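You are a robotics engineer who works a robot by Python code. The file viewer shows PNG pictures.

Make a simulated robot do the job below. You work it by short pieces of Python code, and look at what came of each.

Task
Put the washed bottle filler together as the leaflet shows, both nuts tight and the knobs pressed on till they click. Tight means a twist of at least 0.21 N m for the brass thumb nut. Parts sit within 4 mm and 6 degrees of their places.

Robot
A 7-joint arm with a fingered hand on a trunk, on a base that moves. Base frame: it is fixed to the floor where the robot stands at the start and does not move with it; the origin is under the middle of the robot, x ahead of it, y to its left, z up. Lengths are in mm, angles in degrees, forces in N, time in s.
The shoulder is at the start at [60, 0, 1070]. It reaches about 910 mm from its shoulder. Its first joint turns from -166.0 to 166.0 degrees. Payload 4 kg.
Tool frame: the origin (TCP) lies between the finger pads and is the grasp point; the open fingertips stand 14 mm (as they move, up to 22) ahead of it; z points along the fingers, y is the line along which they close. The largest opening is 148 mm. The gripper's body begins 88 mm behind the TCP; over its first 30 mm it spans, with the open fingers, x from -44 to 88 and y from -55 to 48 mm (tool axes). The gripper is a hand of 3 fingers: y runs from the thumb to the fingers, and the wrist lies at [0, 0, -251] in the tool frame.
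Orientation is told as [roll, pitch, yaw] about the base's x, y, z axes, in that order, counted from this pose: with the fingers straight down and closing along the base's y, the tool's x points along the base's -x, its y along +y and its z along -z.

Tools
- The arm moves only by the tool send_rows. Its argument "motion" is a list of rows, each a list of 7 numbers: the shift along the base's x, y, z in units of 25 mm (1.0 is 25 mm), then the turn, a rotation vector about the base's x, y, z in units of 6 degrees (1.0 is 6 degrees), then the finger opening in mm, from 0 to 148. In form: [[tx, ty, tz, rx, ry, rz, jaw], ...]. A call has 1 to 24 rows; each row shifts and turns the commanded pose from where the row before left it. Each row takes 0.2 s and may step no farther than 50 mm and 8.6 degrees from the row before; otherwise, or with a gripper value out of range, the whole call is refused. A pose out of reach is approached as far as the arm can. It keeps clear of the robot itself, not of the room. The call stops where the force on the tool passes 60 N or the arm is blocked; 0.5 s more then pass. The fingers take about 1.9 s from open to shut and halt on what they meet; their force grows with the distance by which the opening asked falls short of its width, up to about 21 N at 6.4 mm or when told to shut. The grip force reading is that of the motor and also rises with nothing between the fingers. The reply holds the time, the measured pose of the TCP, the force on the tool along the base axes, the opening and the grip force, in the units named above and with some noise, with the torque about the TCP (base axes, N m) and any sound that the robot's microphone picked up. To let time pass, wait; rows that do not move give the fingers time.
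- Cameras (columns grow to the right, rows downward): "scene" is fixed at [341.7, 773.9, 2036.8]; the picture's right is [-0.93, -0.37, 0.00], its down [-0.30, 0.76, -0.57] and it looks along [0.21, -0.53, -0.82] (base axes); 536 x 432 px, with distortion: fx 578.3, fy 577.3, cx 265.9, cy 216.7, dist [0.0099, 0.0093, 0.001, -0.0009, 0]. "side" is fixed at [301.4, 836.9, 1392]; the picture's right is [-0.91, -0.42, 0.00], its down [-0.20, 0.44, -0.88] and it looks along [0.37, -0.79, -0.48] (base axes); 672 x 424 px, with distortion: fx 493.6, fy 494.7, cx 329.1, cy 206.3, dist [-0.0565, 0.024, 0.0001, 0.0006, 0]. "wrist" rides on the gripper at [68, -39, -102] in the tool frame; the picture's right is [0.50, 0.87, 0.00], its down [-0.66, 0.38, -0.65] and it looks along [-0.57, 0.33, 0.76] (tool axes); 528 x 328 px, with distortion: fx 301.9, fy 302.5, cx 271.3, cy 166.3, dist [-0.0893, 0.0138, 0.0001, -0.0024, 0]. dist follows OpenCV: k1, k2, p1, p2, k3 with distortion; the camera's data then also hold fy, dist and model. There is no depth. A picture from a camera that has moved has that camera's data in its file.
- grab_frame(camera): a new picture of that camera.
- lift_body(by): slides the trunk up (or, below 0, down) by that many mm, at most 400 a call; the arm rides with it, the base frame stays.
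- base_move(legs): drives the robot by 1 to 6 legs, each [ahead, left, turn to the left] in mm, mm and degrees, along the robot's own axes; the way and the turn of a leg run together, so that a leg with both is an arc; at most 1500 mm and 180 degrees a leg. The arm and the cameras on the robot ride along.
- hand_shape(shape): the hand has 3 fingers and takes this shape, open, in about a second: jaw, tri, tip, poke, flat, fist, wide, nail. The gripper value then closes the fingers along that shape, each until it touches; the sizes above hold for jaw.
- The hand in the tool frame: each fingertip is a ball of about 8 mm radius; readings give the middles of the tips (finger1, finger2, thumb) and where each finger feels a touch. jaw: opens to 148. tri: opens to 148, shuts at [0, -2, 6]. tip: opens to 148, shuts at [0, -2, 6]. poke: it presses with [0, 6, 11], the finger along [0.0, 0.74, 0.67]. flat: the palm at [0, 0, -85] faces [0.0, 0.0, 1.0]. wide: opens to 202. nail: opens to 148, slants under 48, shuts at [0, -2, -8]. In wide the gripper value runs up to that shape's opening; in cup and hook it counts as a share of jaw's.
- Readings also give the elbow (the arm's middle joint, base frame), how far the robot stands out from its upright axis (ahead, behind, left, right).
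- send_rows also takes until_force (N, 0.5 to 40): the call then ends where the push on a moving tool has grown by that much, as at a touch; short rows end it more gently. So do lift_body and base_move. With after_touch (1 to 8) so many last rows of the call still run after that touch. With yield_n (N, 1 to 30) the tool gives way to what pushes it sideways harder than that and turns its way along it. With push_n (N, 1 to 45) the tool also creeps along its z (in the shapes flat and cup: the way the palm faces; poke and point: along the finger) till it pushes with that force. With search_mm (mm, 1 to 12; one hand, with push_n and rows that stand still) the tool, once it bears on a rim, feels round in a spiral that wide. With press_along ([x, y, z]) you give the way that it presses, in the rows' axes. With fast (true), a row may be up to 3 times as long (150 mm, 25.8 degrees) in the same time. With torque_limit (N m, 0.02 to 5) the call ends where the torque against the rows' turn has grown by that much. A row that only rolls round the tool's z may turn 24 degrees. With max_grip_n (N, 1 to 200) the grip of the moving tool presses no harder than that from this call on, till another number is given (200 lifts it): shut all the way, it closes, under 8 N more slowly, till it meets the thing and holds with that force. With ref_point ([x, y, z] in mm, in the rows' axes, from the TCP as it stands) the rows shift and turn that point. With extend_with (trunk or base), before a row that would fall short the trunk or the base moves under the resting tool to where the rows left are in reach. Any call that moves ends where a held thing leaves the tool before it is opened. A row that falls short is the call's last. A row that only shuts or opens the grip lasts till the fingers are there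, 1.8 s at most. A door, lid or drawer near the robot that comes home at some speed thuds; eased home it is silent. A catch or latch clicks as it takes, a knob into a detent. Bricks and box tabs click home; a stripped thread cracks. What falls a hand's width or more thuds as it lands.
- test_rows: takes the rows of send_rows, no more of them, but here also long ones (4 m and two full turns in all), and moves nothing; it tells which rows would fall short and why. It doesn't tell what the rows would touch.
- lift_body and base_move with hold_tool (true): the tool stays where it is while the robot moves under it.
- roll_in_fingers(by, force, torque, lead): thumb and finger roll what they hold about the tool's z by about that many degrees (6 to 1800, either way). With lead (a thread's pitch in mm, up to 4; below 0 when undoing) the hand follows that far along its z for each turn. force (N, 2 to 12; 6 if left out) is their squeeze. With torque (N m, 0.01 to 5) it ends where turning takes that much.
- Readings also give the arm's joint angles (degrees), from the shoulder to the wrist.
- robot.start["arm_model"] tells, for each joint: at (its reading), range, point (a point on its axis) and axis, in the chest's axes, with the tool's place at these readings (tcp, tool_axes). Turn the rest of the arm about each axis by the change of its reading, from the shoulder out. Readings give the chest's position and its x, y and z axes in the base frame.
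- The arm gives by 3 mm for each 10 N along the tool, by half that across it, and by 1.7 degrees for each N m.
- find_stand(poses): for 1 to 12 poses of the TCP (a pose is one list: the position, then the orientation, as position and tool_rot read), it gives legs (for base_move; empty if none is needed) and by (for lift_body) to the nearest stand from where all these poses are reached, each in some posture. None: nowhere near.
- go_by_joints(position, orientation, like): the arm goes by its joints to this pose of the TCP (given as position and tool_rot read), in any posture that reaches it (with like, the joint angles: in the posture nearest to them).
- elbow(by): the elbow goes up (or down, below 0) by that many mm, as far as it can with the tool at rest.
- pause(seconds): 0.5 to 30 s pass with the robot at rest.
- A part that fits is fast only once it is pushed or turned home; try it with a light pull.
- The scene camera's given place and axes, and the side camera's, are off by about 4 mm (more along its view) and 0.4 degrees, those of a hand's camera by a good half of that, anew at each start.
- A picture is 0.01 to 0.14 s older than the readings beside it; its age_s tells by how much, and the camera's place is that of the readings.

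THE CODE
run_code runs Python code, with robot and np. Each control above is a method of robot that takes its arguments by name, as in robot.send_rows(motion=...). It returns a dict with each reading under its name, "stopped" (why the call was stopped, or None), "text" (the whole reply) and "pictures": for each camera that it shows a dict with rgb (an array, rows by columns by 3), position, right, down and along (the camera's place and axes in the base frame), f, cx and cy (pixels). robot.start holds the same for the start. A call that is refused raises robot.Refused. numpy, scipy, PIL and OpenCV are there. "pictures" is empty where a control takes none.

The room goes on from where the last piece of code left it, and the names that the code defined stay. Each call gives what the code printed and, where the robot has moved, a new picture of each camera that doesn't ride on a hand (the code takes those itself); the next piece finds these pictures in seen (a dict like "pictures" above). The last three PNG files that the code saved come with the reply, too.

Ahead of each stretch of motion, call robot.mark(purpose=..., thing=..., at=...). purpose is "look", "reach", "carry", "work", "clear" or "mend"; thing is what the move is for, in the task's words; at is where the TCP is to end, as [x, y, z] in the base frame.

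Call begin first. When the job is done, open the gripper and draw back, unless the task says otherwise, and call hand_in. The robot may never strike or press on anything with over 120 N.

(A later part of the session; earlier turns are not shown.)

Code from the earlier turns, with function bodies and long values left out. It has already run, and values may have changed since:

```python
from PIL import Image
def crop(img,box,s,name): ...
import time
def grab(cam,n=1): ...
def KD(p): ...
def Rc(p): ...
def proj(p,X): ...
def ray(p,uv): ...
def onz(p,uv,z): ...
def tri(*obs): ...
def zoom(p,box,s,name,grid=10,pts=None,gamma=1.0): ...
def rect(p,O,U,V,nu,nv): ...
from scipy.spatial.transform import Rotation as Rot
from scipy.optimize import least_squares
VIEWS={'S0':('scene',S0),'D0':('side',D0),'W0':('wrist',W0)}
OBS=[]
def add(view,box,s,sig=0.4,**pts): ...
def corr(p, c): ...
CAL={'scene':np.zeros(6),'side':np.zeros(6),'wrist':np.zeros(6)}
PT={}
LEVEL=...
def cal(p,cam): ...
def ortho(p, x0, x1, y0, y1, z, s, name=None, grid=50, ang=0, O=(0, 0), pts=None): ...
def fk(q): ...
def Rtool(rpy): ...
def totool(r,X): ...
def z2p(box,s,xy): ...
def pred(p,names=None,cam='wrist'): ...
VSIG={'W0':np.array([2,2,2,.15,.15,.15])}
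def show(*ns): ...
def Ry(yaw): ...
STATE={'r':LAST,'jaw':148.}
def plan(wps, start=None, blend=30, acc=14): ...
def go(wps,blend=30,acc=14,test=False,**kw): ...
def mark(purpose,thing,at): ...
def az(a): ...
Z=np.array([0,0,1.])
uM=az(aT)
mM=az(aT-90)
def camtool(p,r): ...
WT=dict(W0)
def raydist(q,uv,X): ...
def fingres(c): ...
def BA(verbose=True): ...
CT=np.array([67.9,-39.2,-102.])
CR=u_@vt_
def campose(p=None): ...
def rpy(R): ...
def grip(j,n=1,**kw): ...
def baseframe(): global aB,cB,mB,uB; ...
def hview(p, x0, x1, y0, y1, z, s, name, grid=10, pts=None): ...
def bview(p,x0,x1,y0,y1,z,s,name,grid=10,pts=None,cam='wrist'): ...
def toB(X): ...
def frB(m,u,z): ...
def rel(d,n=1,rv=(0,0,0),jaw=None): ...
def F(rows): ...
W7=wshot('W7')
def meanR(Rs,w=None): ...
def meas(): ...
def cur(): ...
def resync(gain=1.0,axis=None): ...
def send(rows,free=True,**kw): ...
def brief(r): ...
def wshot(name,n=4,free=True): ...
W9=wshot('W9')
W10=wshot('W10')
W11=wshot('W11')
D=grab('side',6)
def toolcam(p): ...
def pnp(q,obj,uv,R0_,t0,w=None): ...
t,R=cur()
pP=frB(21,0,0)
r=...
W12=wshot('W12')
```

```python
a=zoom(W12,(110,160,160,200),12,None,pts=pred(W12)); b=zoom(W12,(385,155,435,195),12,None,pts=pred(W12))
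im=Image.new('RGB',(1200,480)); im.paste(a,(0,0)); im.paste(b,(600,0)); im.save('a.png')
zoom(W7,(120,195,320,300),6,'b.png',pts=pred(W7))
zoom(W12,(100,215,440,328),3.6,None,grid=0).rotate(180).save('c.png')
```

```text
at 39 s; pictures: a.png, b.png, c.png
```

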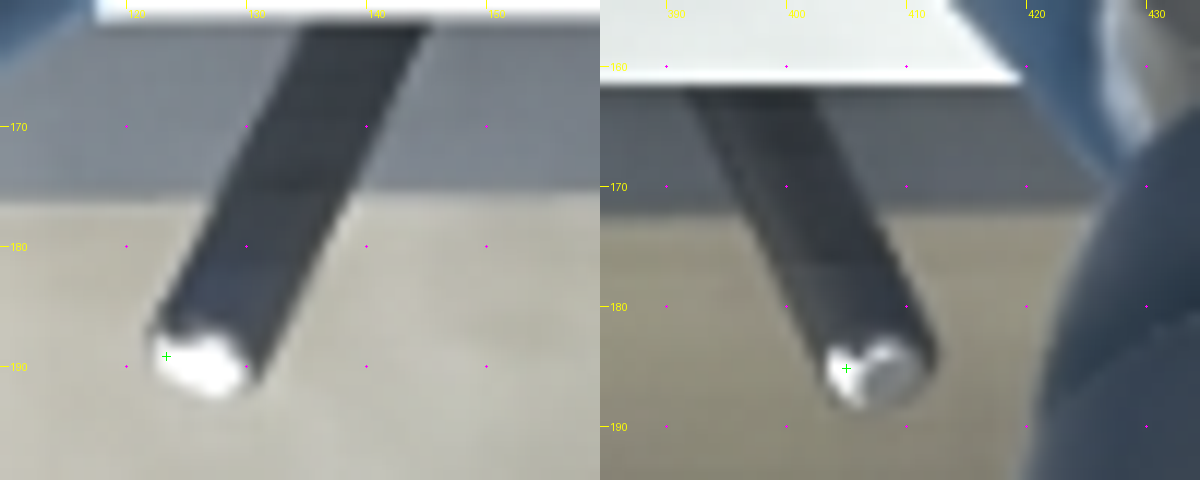

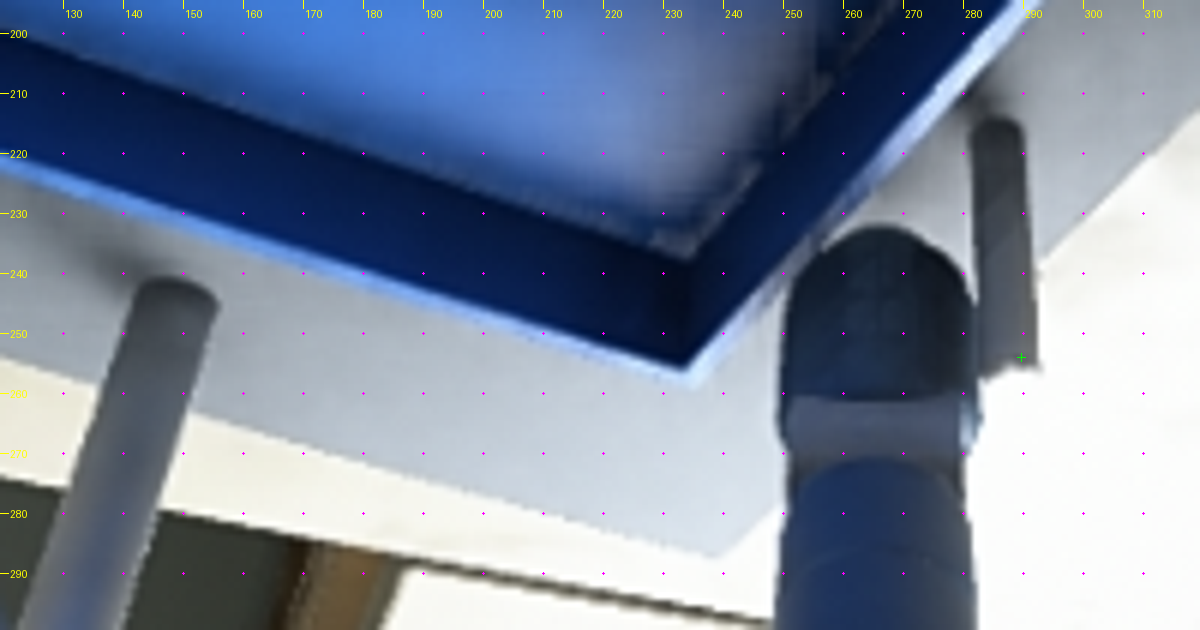

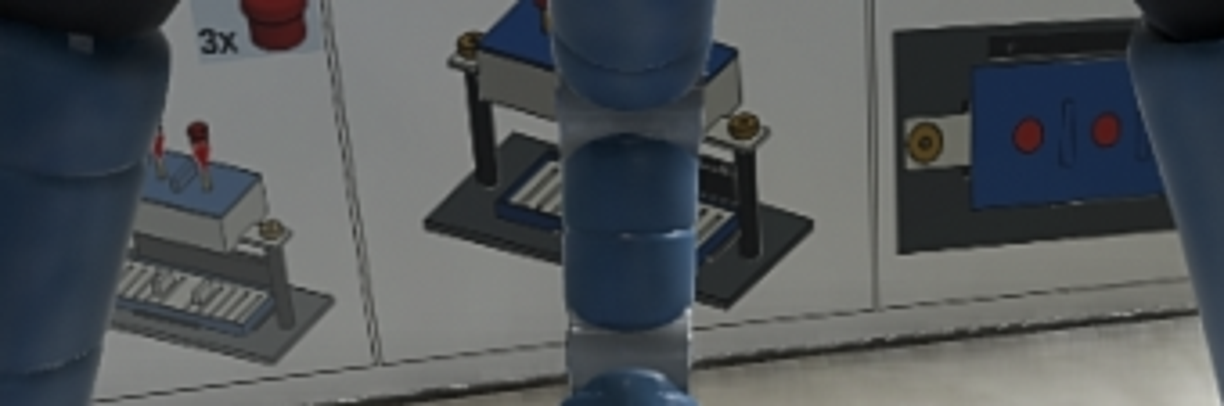

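```python
VSIG['W7']=np.array([.8,.8,.8,.07,.07,.07])
add('W12',(110,160),12,pinR=(201,375)); add('W12',(385,155),12,pinL=(286,378)); add('W12',(0,0),2.4,sig=.7,bFL=(1239,409))
add('W7',(120,195),6,sig=.6,postRf=(176,301),pinR=(1011,380),bFR=(722,560),pinRf=(997,128))
add('S0',(245,80),7,sig=.5,postLf=(291,792),postRf=(873,366),bFR=(759,229),pinRf=(618,364)); add('D0',(330,110),7,sig=.5,postLf=(277,726),postRf=(899,459),pinRf=(629,451))
add('W1',(160,70),6,sig=.5,postLf=(454,263),pinLf=(91,278))
OBS[:]=[o for o in OBS if not(o[0]=='W11' and o[1]=='lid4')]
LEVEL[1]+=['bFR','postLf','postRf','pinRf']
VERT=[('postL','postLf'),('postR','postRf'),('pinR','pinRf')]
ZFIX={'lidh2':(839.3,0.9)}
def BA(verbose=True):
    cnt={}
    for o in OBS: cnt[o[1]]=cnt.get(o[1],0)+1
    names=sorted(n for n in cnt if cnt[n]>1)
    ob=[o for o in OBS if o[1] in names]
    vs=sorted({o[0] for o in ob}); wv=[v for v in vs if VIEWS[v][0]=='wrist']
    x0=np.r_[CAL['scene'],CAL['side'],CAL['wrist'],np.zeros(6*len(wv)),np.concatenate([PT[n] if n in PT else tri(*[(cal(VIEWS[o[0]][1],VIEWS[o[0]][0]),o[2]) for o in ob if o[1]==n])[0] for n in names])]
    n0=18+6*len(wv); idx={n:i for i,n in enumerate(names)}
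    byv={v:([idx[o[1]] for o in ob if o[0]==v],np.array([o[2] for o in ob if o[0]==v]),np.array([o[3] for o in ob if o[0]==v])) for v in vs}
    vsig=np.concatenate([VSIG.get(v,np.array([.6,.6,.6,.07,.07,.07])) for v in wv])
    def cams(x):
        c={'scene':x[:6],'side':x[6:12],'wrist':x[12:18]}
        return {v:corr(VIEWS[v][1],c[VIEWS[v][0]]+(x[18+6*wv.index(v):24+6*wv.index(v)] if v in wv else 0)) for v in vs}
    def f(x):
        X=x[n0:].reshape(-1,3); C=cams(x); r=[]
        for v in vs:
            i,uv,sg=byv[v]; r.append(((proj(C[v],X[i])-uv)/sg[:,None]).ravel())
        r+= [x[:6]/[3,3,5,.3,.3,.3],x[6:12]/[3,3,5,.3,.3,.3],x[12:18]/[2.3,2.3,3,.25,.25,.25],x[18:n0]/vsig,fingres(x[12:18])]
        for g in LEVEL:
            z=X[[idx[n] for n in g if n in idx],2]
            if len(z)>1: r.append((z-z.mean())/0.2)
        for a,b in VERT:
            if a in idx and b in idx: r.append((X[idx[a],:2]-X[idx[b],:2])/0.15)
        for a,(z,s) in ZFIX.items(): r.append([(X[idx[a],2]-z)/s])
        return np.concatenate(r)
    s=least_squares(f,x0,loss='soft_l1',f_scale=2,x_scale='jac',max_nfev=20)
    x=s.x; CAL['scene'],CAL['side'],CAL['wrist']=x[:6].copy(),x[6:12].copy(),x[12:18].copy()
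    for n in names: PT[n]=x[n0:].reshape(-1,3)[idx[n]].copy()
    C=cams(x); globals()['CV']=C
    if verbose:
        print({k:v.round(2) for k,v in CAL.items()},'cost',round(s.cost,1),'n',len(ob),'fing',fingres(x[12:18]).round(1))
        for i,v in enumerate(wv): print(v,x[18+6*i:21+6*i].round(1),end='; ')
        print()
        for o in ob:
            e=proj(C[o[0]],PT[o[1]])[0]-o[2]
            if np.hypot(*e)>2.5*o[3]: print('out',o[0],o[1],e.round(2))
    return names
WT['position']=CT; WT['right'],WT['down'],WT['along']=CR
t0=time.time(); BA(); baseframe(); print(time.time()-t0); show('lidh2','gr1','tr1','ringC','ear1','tk1','mat1','postL','bFR')
zr=PT['bFL'][2]+16
for uv in ((233.5,258.8),):
    print('tray corner',toB(onz(CV['W7'],uv,zr)))
ortho(CV['W7'],-70,70,-140,40,zr,6,'a.png',grid=10,ang=aB-90,O=cB[:2])
ortho(CV['W12'],-40,100,-130,130,CV['W12']['position'][2]-(cal(W12,'wrist')['position'][2]-campose(W12)[0][2])-19+(PT['gr1'][2]-833.5),4.8,'b.png',grid=10,ang=aB-90,O=cB[:2])
```

```text
{'scene': array([ 0.46,  0.24,  2.59, -0.09,  0.02, -0.05]), 'side': array([ 3.42, -2.08,  2.58, -0.13, -0.02, -0.08]), 'wrist': array([ 2.74,  0.71, -4.1 , -0.03,  0.35,  0.12])} cost 48.0 n 174 fing [-0.4  0.7 -0.8]
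W0 [ 0.   1.5 -0.4]; W1 [ 0.7  0.7 -0.8]; W11 [0.1 0.  0.1]; W12 [-0.4 -0.1 -0.2]; W2 [-0.7 -0.3 -0.1]; W3 [-0.4 -0.3 -0.1]; W7 [ 1.3 -0.7  0.6]; W8 [ 0.4  0.5 -0. ]; W9 [-0.1 -0.2  0.2]; 
out W1 tk2 [ 0.13 -1.03]
base [ 557.  -232.8    0. ] 63.98 321.5
pinL 67.5 85.3 862.9; pinR 68.1 -84.8 862.9; bFL 83.6 185.5 832.6; bNL -84.5 185.3 832.6; bNR -84.7 -183.6 832.7; 18.945321083068848
lidh2 [842.8 296.2 839. ]; gr1 [745.2 207.9 836.3]; tr1 [780.4 -67.1 846.9]; ringC [855.6  11.9 832.6]; ear1 [891.8  49.1 834.7]; tk1 [954.6  72.6 884.6]; mat1 [505.   16.9 827.4]; postL [627.5 -88.3 991.9]; bFR [ 551.8 -435.2  832.7]; 
tray corner [  50.54887775 -122.61877134  848.59838406]
at 39 s; pictures: a.png, b.png
```

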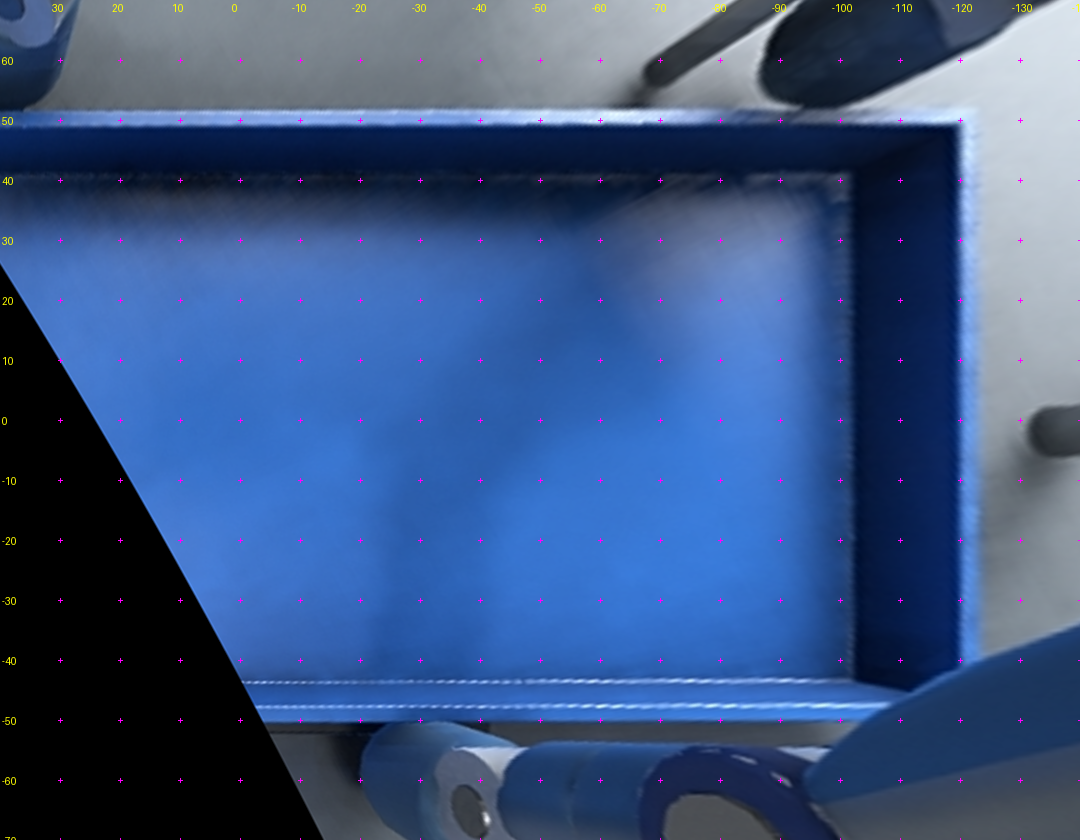

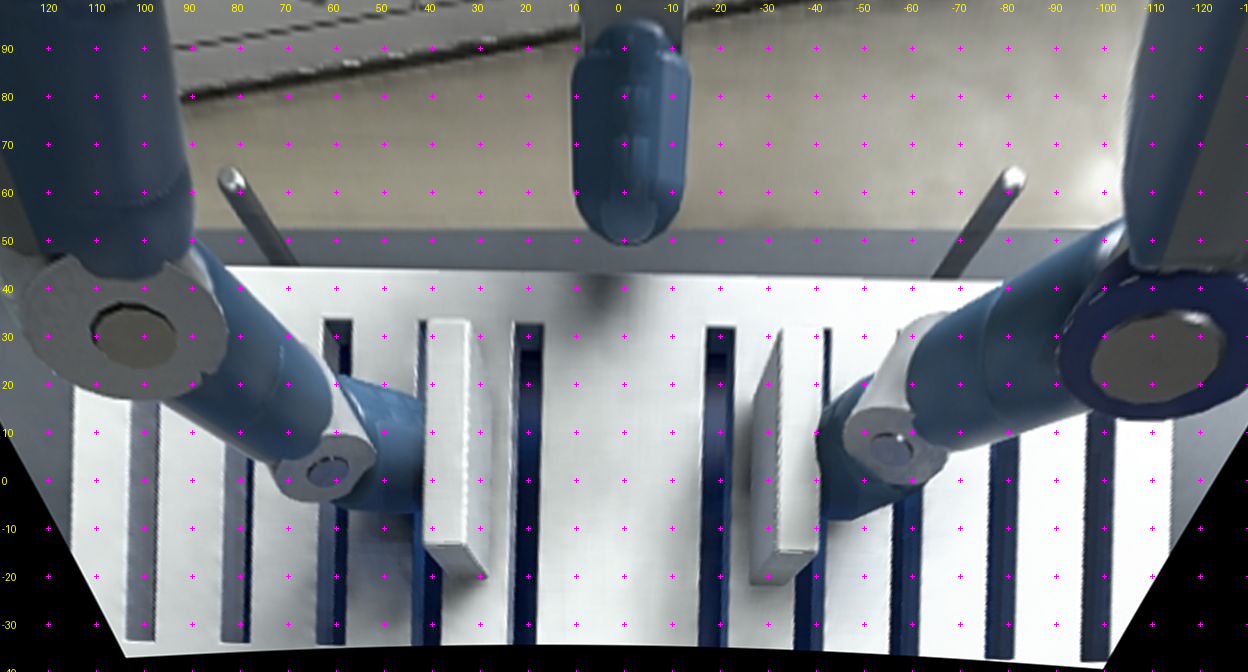

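```python
t,R=cur(); q=t+2.2*mB+0.1*uB; yaw=rpy(R)[2]+1.3
mark('carry','grate',q*[1,1,0]+Z*859)
r=go([(q-Z*5,yaw,None,6),(q*[1,1,0]+Z*855,None,None,4)],blend=2,until_force=3.5)
print(toB(cur()[0]),r['fingertips'])
W13=wshot('W13'); zoom(W13,(0,0,528,328),2.4,'a.png',grid=20,pts=pred(W13))
D=grab('side',6); zoom(D,(350,130,500,240),8,'b.png')
```

```text
t 41.1 pos [579.5, -244.1, 869.3] rot [0.1, 0.0, -55.7] F [0.6, -0.3, 0.0] T [0.03, -0.1, -0.04] w 67.7 gf 11.7
   | touch: [[36.6, 20.1, 6.4], [-19.6, 8.8, 10.9], [2.0, -41.4, 5.4]]
   | stopped in row 6: the force on the tool changed by as much as was asked; the commanded pose now lies on the row's line, as far along as the tool got
[ 24.25302946   0.00480196 869.64377817] [[40.4, 23.6, 5.8], [-20.6, 12.4, 2.0], [0.5, -44.7, 5.5]]
at 41 s; pictures: scene, side, a.png, b.png
```

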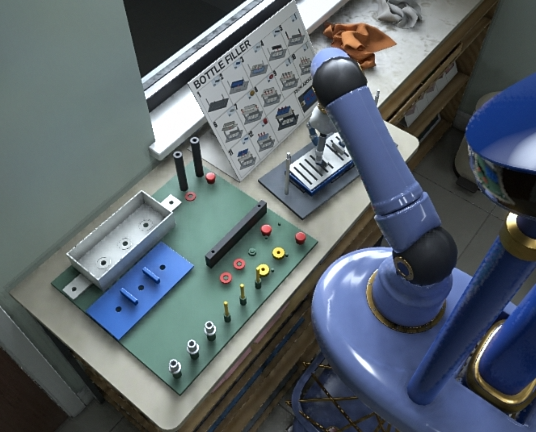

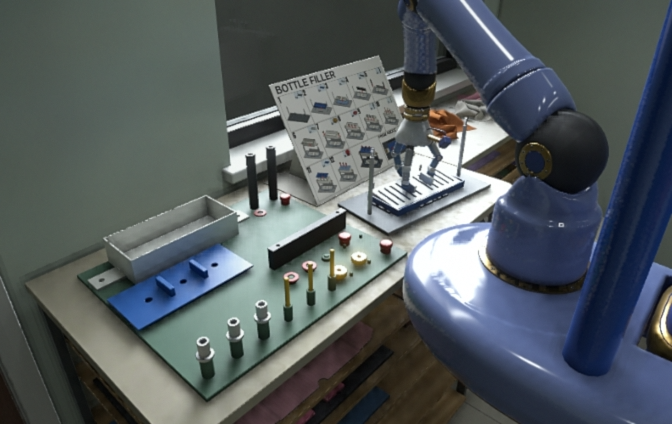

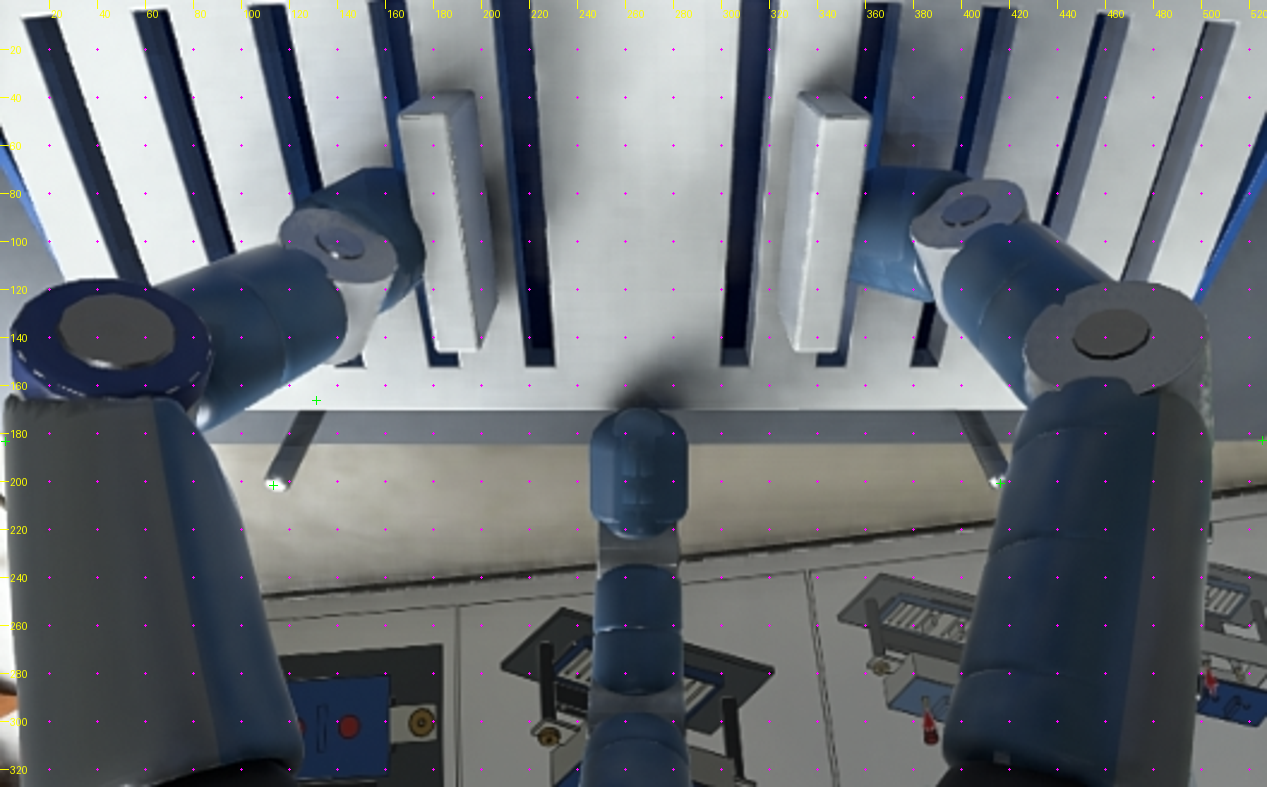

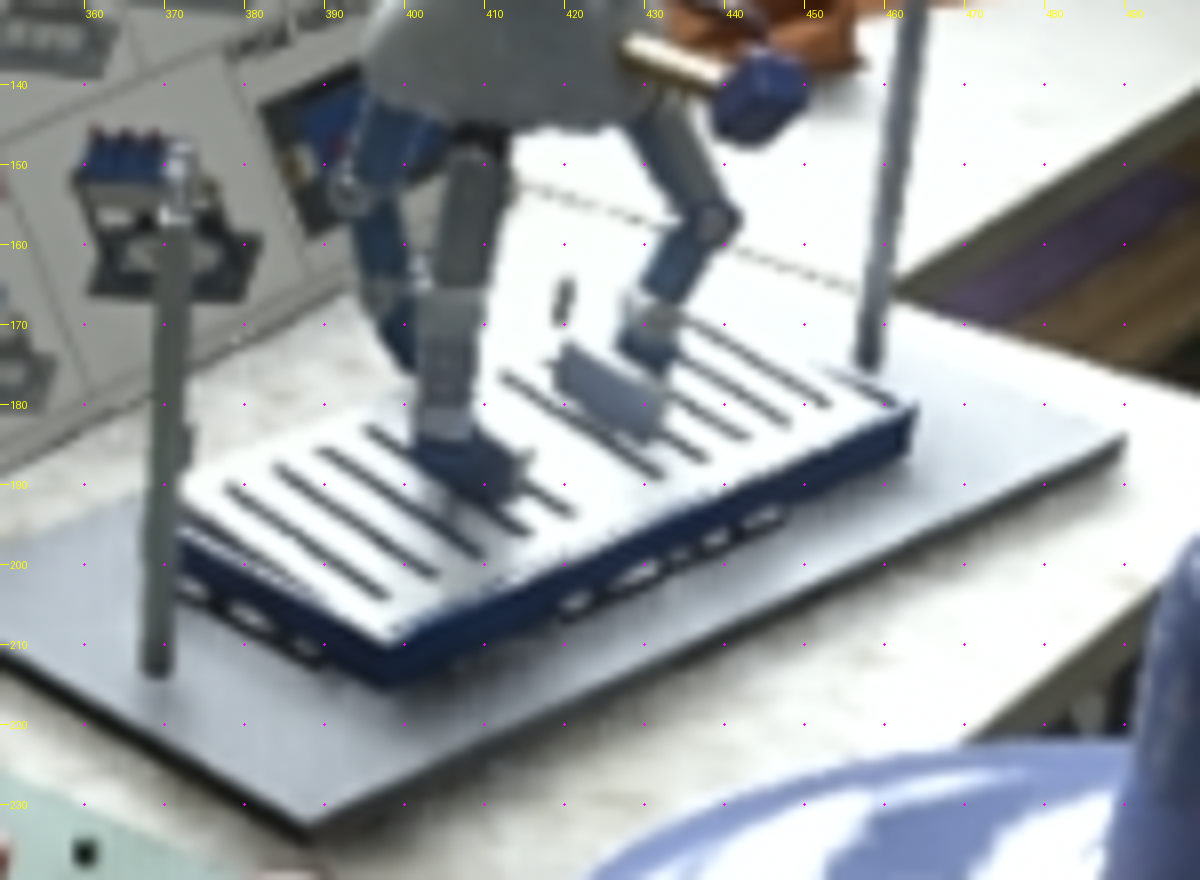

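```python
mark('carry','grate',cur()[0]*[1,1,0]-2.5*mB+Z*859)
r=send(rel(-2.6*mB+0.5*Z,1)+rel(-13*Z,4),until_force=3.5)
print(toB(cur()[0]),r['fingertips'])
W13=wshot('W13'); zoom(W13,(0,0,528,328),2.4,'a.png',grid=20,pts=pred(W13))
D=grab('side',6); zoom(D,(350,130,500,240),8,'b.png')
```

```text
t 42.3 pos [577.0, -241.8, 867.7] rot [0.0, 0.1, -55.7] F [-0.7, -0.6, -1.4] T [-0.01, 0.0, -0.01] w 67.0 gf 12.2
   | touch: [[36.4, 21.1, 5.8], -, [2.2, -41.4, 5.8]]
   | stopped in row 3: the force on the tool changed by as much as was asked; the commanded pose now lies on the row's line, as far along as the tool got
[ 21.65302946   0.00480196 868.32519028] [[40.4, 23.6, 5.8], [-20.2, 12.1, 2.5], [0.5, -44.7, 5.5]]
at 42 s; pictures: scene, side, a.png, b.png
```

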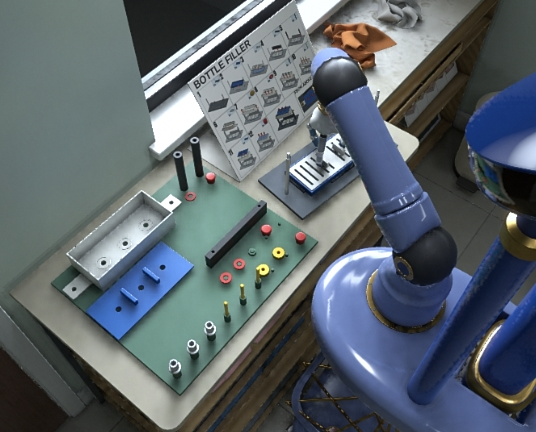

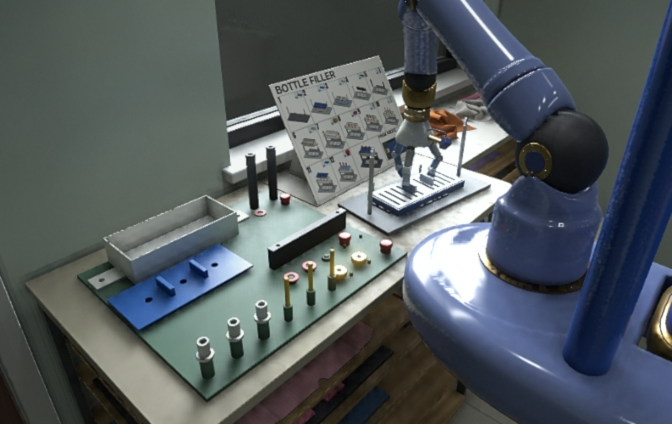

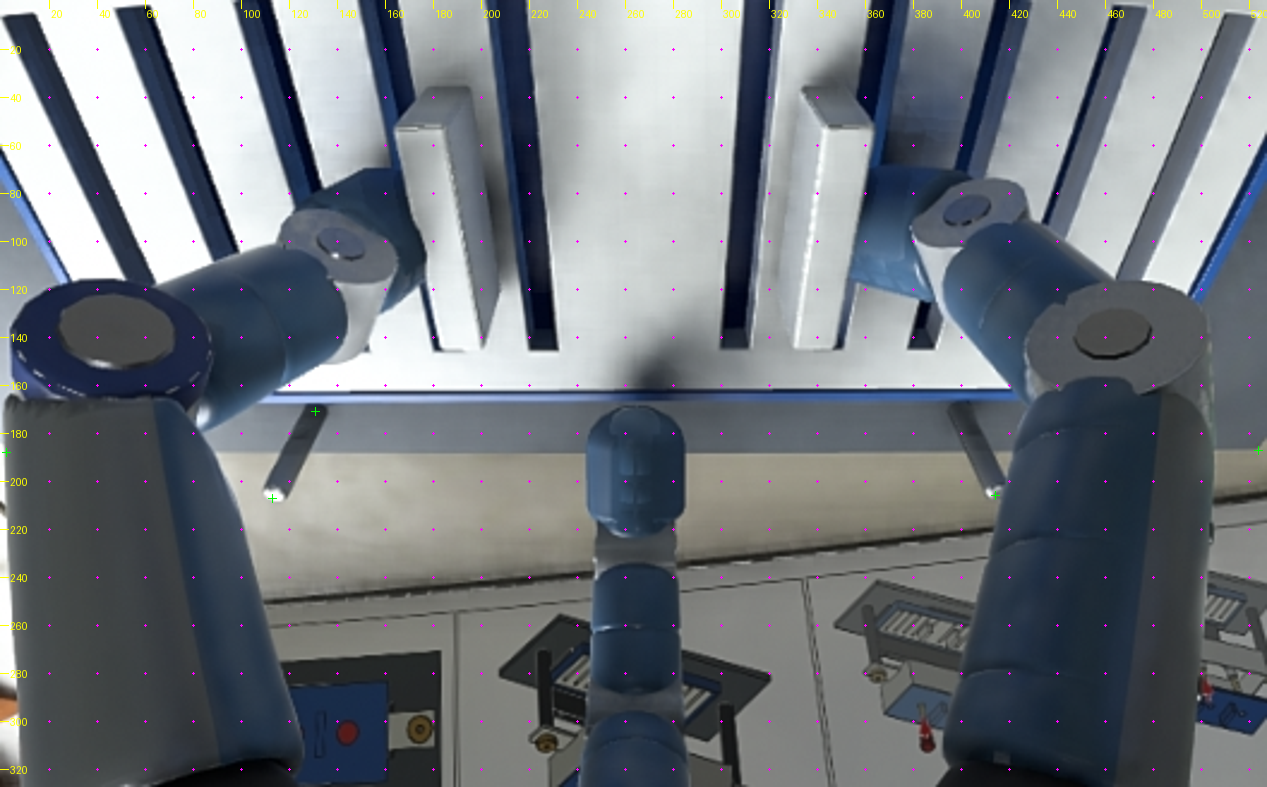

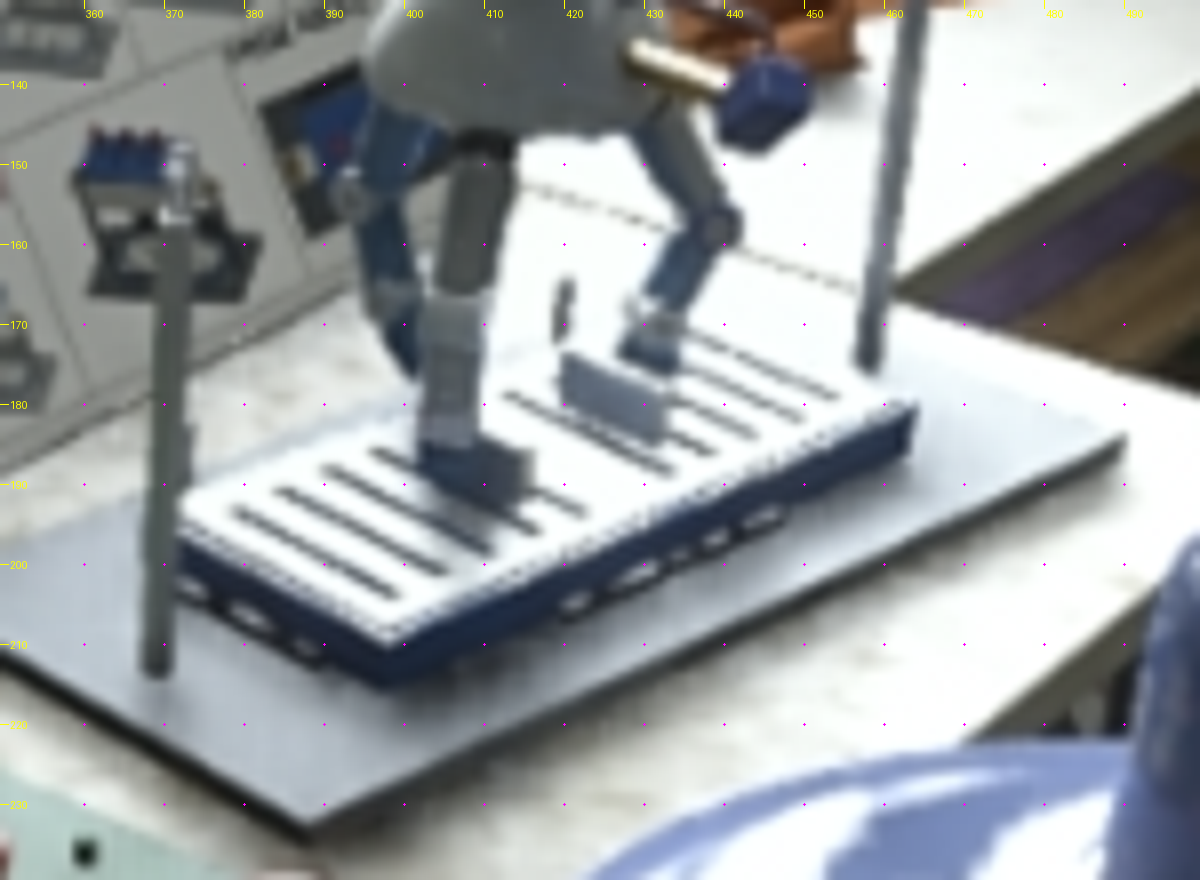

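```python
r=send(rel(-12*Z,4),until_force=3.5)
print(toB(cur()[0]),r['fingertips'])
W13=wshot('W13'); zoom(W13,(0,0,528,328),2.4,'a.png',grid=20,pts=pred(W13))
D=grab('side',6); zoom(D,(350,130,500,240),8,'b.png')
```

```text
t 43.7 pos [577.2, -241.8, 861.6] rot [-0.1, 0.3, -55.8] F [0.3, 0.7, -1.3] T [-0.04, -0.05, 0.0] w 67.0 gf 11.8
   | touch: [[37.2, 20.0, 6.4], -, [2.3, -40.6, 5.4]]
   | stopped in row 4: the force on the tool changed by as much as was asked; the commanded pose now lies on the row's line, as far along as the tool got
[ 21.65302946   0.00480196 861.90179796] [[40.4, 23.6, 5.8], [-20.2, 12.1, 2.5], [0.5, -44.7, 5.5]]
at 44 s; pictures: scene, side, a.png, b.png
```

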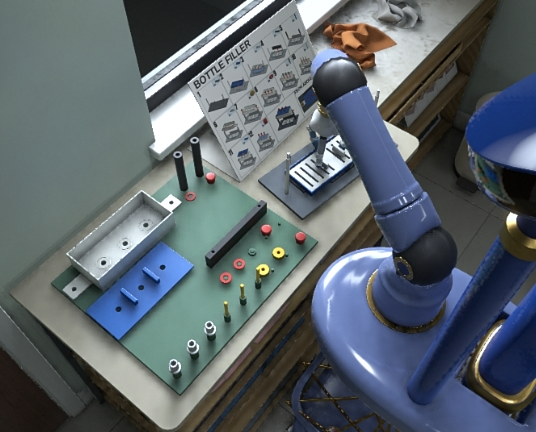

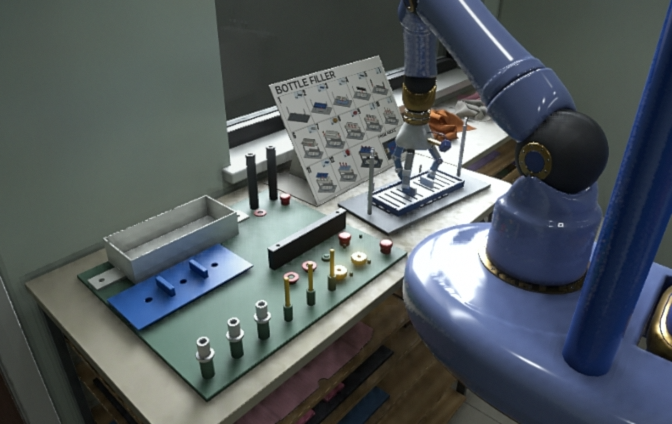

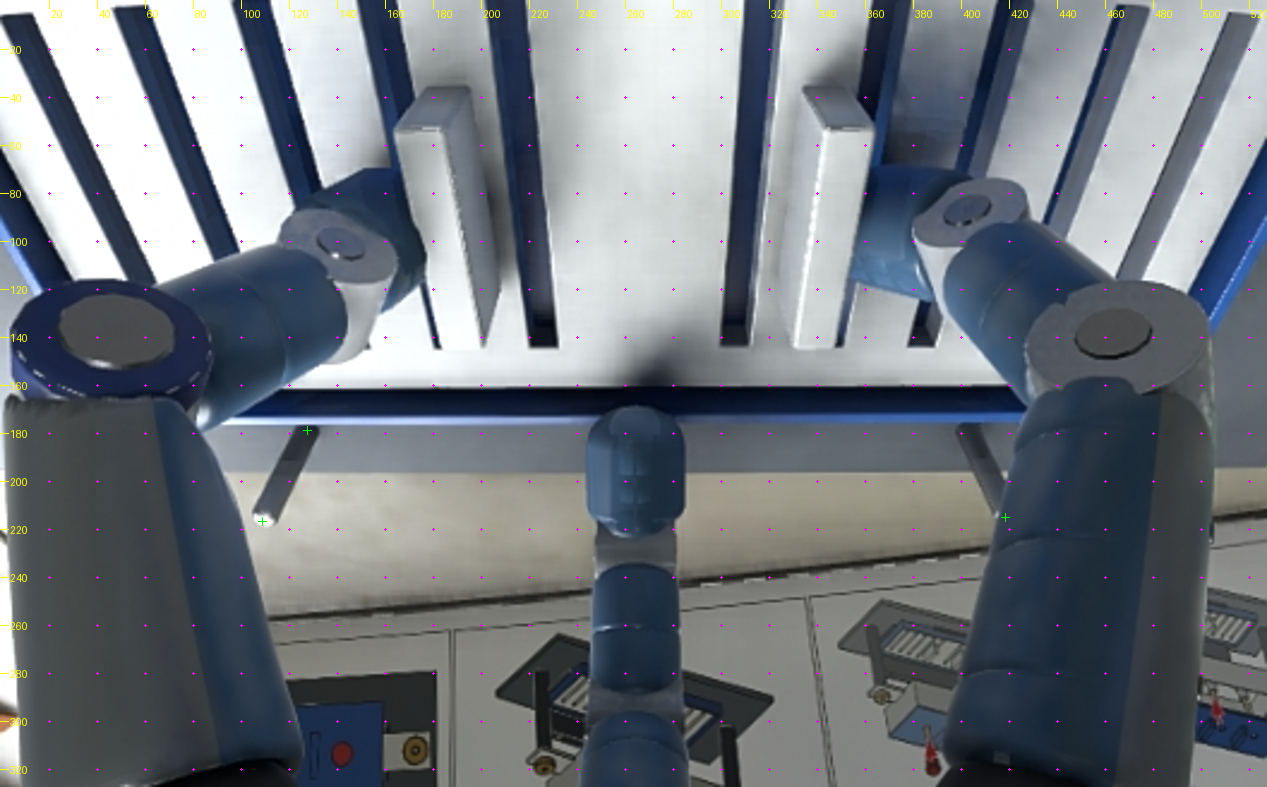

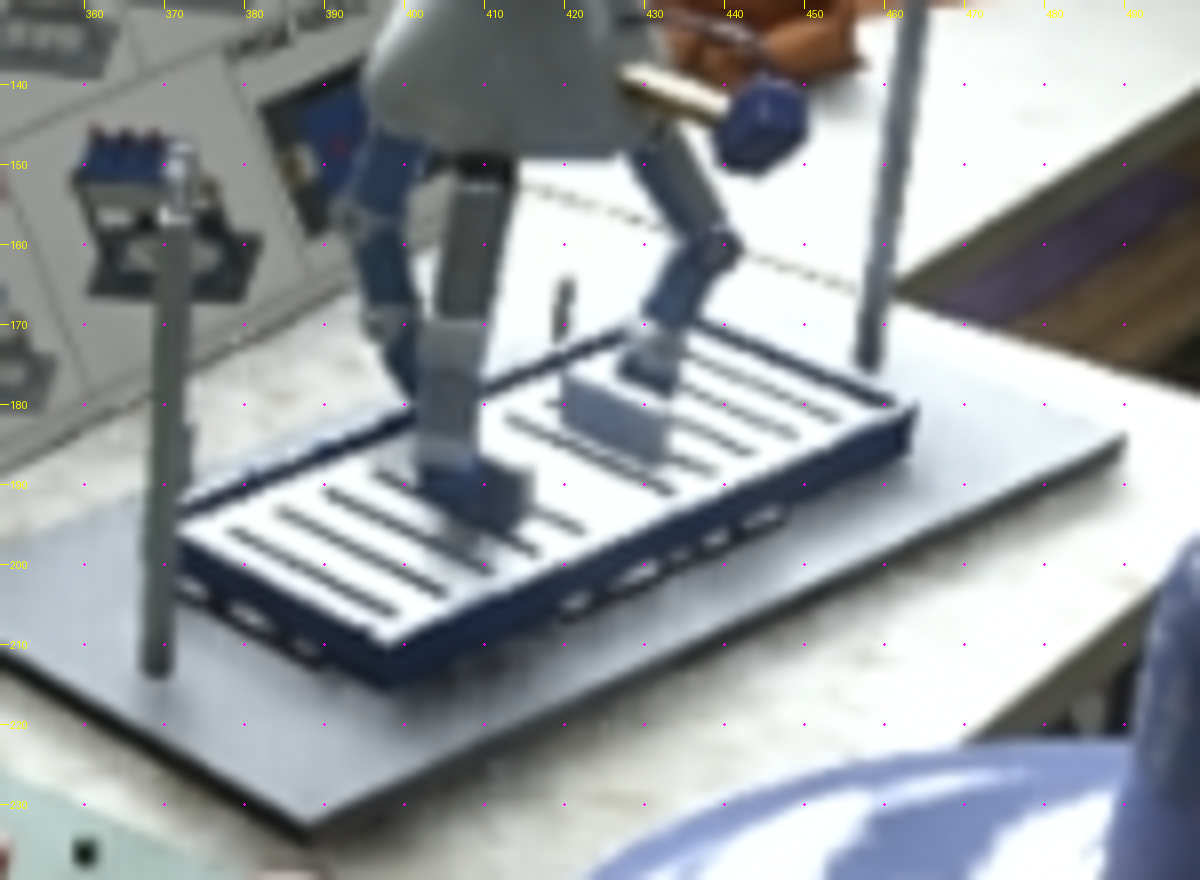

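```python
t,R=cur()
mark('clear','grate',t*[1,1,0]+Z*1020)
send(rel((0,0,0),1,jaw=90))
bc=(PT['barh1']+PT['barh2'])/2; d=PT['barh2']-PT['barh1']; aBar=np.degrees(np.arctan2(d[1],d[0])); print(bc,aBar,np.linalg.norm(d))
pH=bc*[1,1,0]+6*az(aBar-90)
rows=plan([(t+Z*35,None,90,22),(t*[1,1,0]+Z*1025+25*uB,rpy(R)[2]-10,70,47),((665,-20,1025),aBar-180+10,56,47),(pH+Z*960,aBar-180,56,47),(pH+Z*905,None,None,30)],blend=[15,50,50,25])
mark('reach','black bar',pH+Z*868)
r=send(rows); print(r['fingertips'])
W14=wshot('W14'); zoom(W14,(0,0,528,328),2.4,'a.png',grid=20,pts=pred(W14))
hview(W14,-60,50,-130,70,bc[2],6,'b.png')
S=grab('scene',6); zoom(S,(245,80,410,230),6,'c.png')
```

```text
t 45.2 pos [578.0, -241.7, 860.4] rot [-0.1, 0.3, -55.8] F [0.1, 0.0, -0.7] T [0.02, 0.01, -0.01] w 90.9 gf 0.0
   | mean force: [0.18, -0.06, 0.13]
[692.43795475  83.28052158 874.43773583] 72.65630049406025 170.12676581620306
t 48.7 pos [698.9, 80.8, 904.7] rot [0.1, -0.3, -107.4] F [1.2, 0.4, 1.1] T [-0.02, -0.01, 0.01] w 56.8 gf 0.0
   track err [ 0.5 -0.7  0.2] [ 0.03 -0.26 -0.08]
[[30.4, 18.6, 5.9], [-30.8, 18.1, 6.3], [0.6, -35.3, 5.5]]
at 49 s; pictures: scene, side, a.png, b.png, c.png
```

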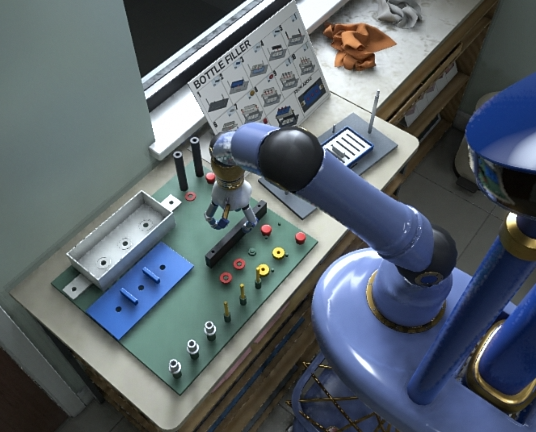

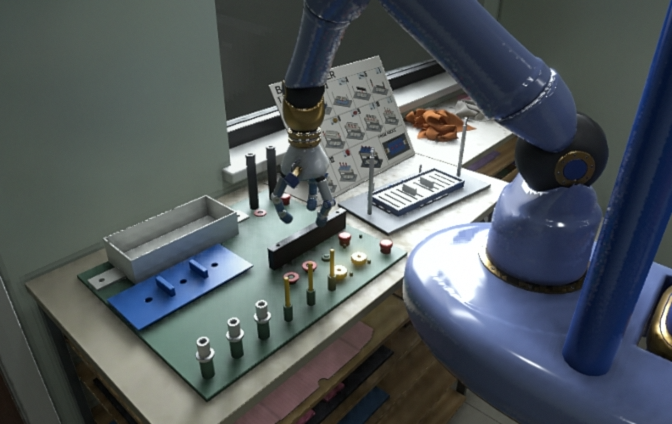

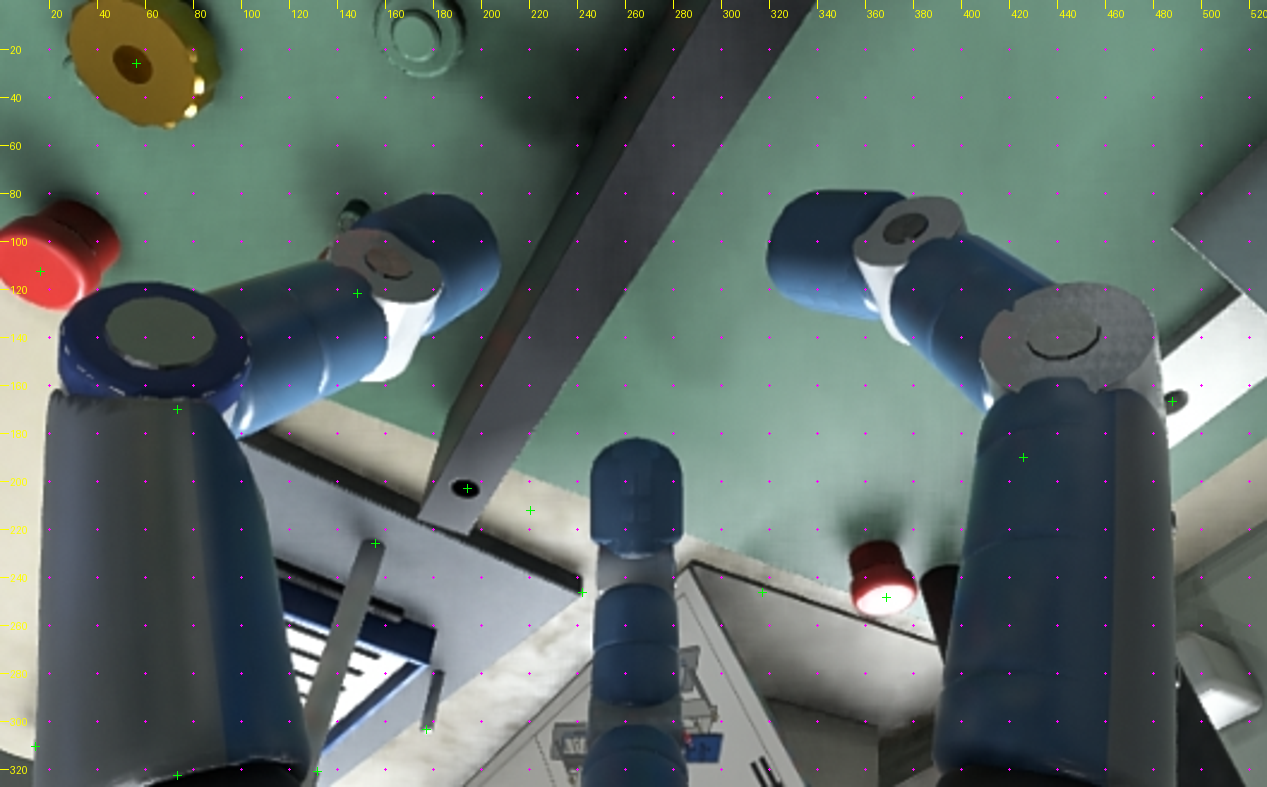

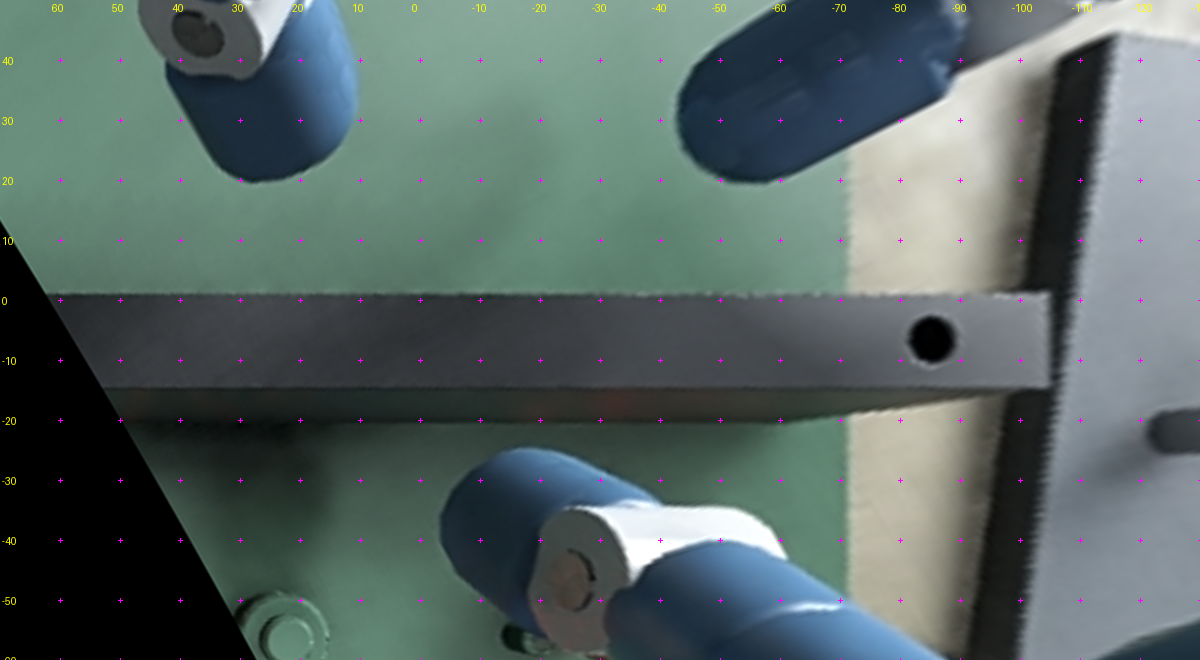

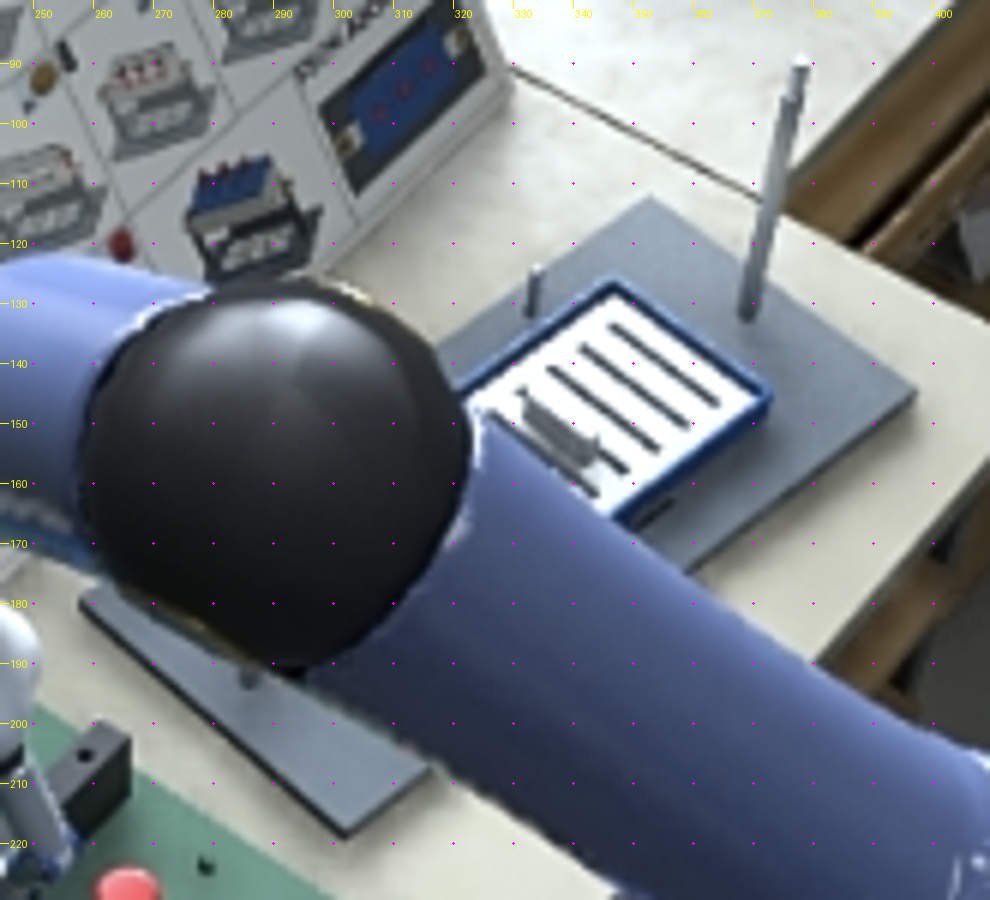

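```python
add('W14',(0,0),2.4,sig=.6,nutA=(132,64),barh1=(466,489),postLf=(372,544),bFL=(582,593),knobC=(884,598),pinL=(427,730))
t,R=cur(); pG=t*[1,1,0]+Z*869-0.5*mM
r=go([(pG,aBar-180,None,18)])
r=grip(8,2,max_grip_n=16)
W15=wshot('W15'); zoom(W15,(0,0,528,328),2.4,'a.png',grid=20,pts=pred(W15))
hview(W15,-60,50,-130,70,bc[2],6,'b.png')
```

```text
t 49.7 pos [698.7, 82.4, 866.6] rot [-0.1, -0.1, -107.3] F [-0.3, -0.4, -0.1] T [0.03, -0.01, -0.02] w 56.8 gf 0.1
   track err [ 0.6  0.2 -1.7] [-0.1  -0.12  0.04]
t 51.4 pos [698.8, 82.3, 866.6] rot [0.0, -0.1, -107.3] F [-0.2, -0.2, -0.7] T [-0.05, -0.01, 0.01] w 23.5 gf 16.1
   | mean force: [0.03, -0.1, 0.08]
   | touch: [[6.8, 2.2, 4.1], [-6.9, 1.9, 4.4], [0.7, -14.3, 5.3]]
   tips [[6.4, 6.8, 2.5], [-7.7, 6.9, 1.7], [-0.4, -19.8, 4.9]]
at 51 s; pictures: scene, side, a.png, b.png
```

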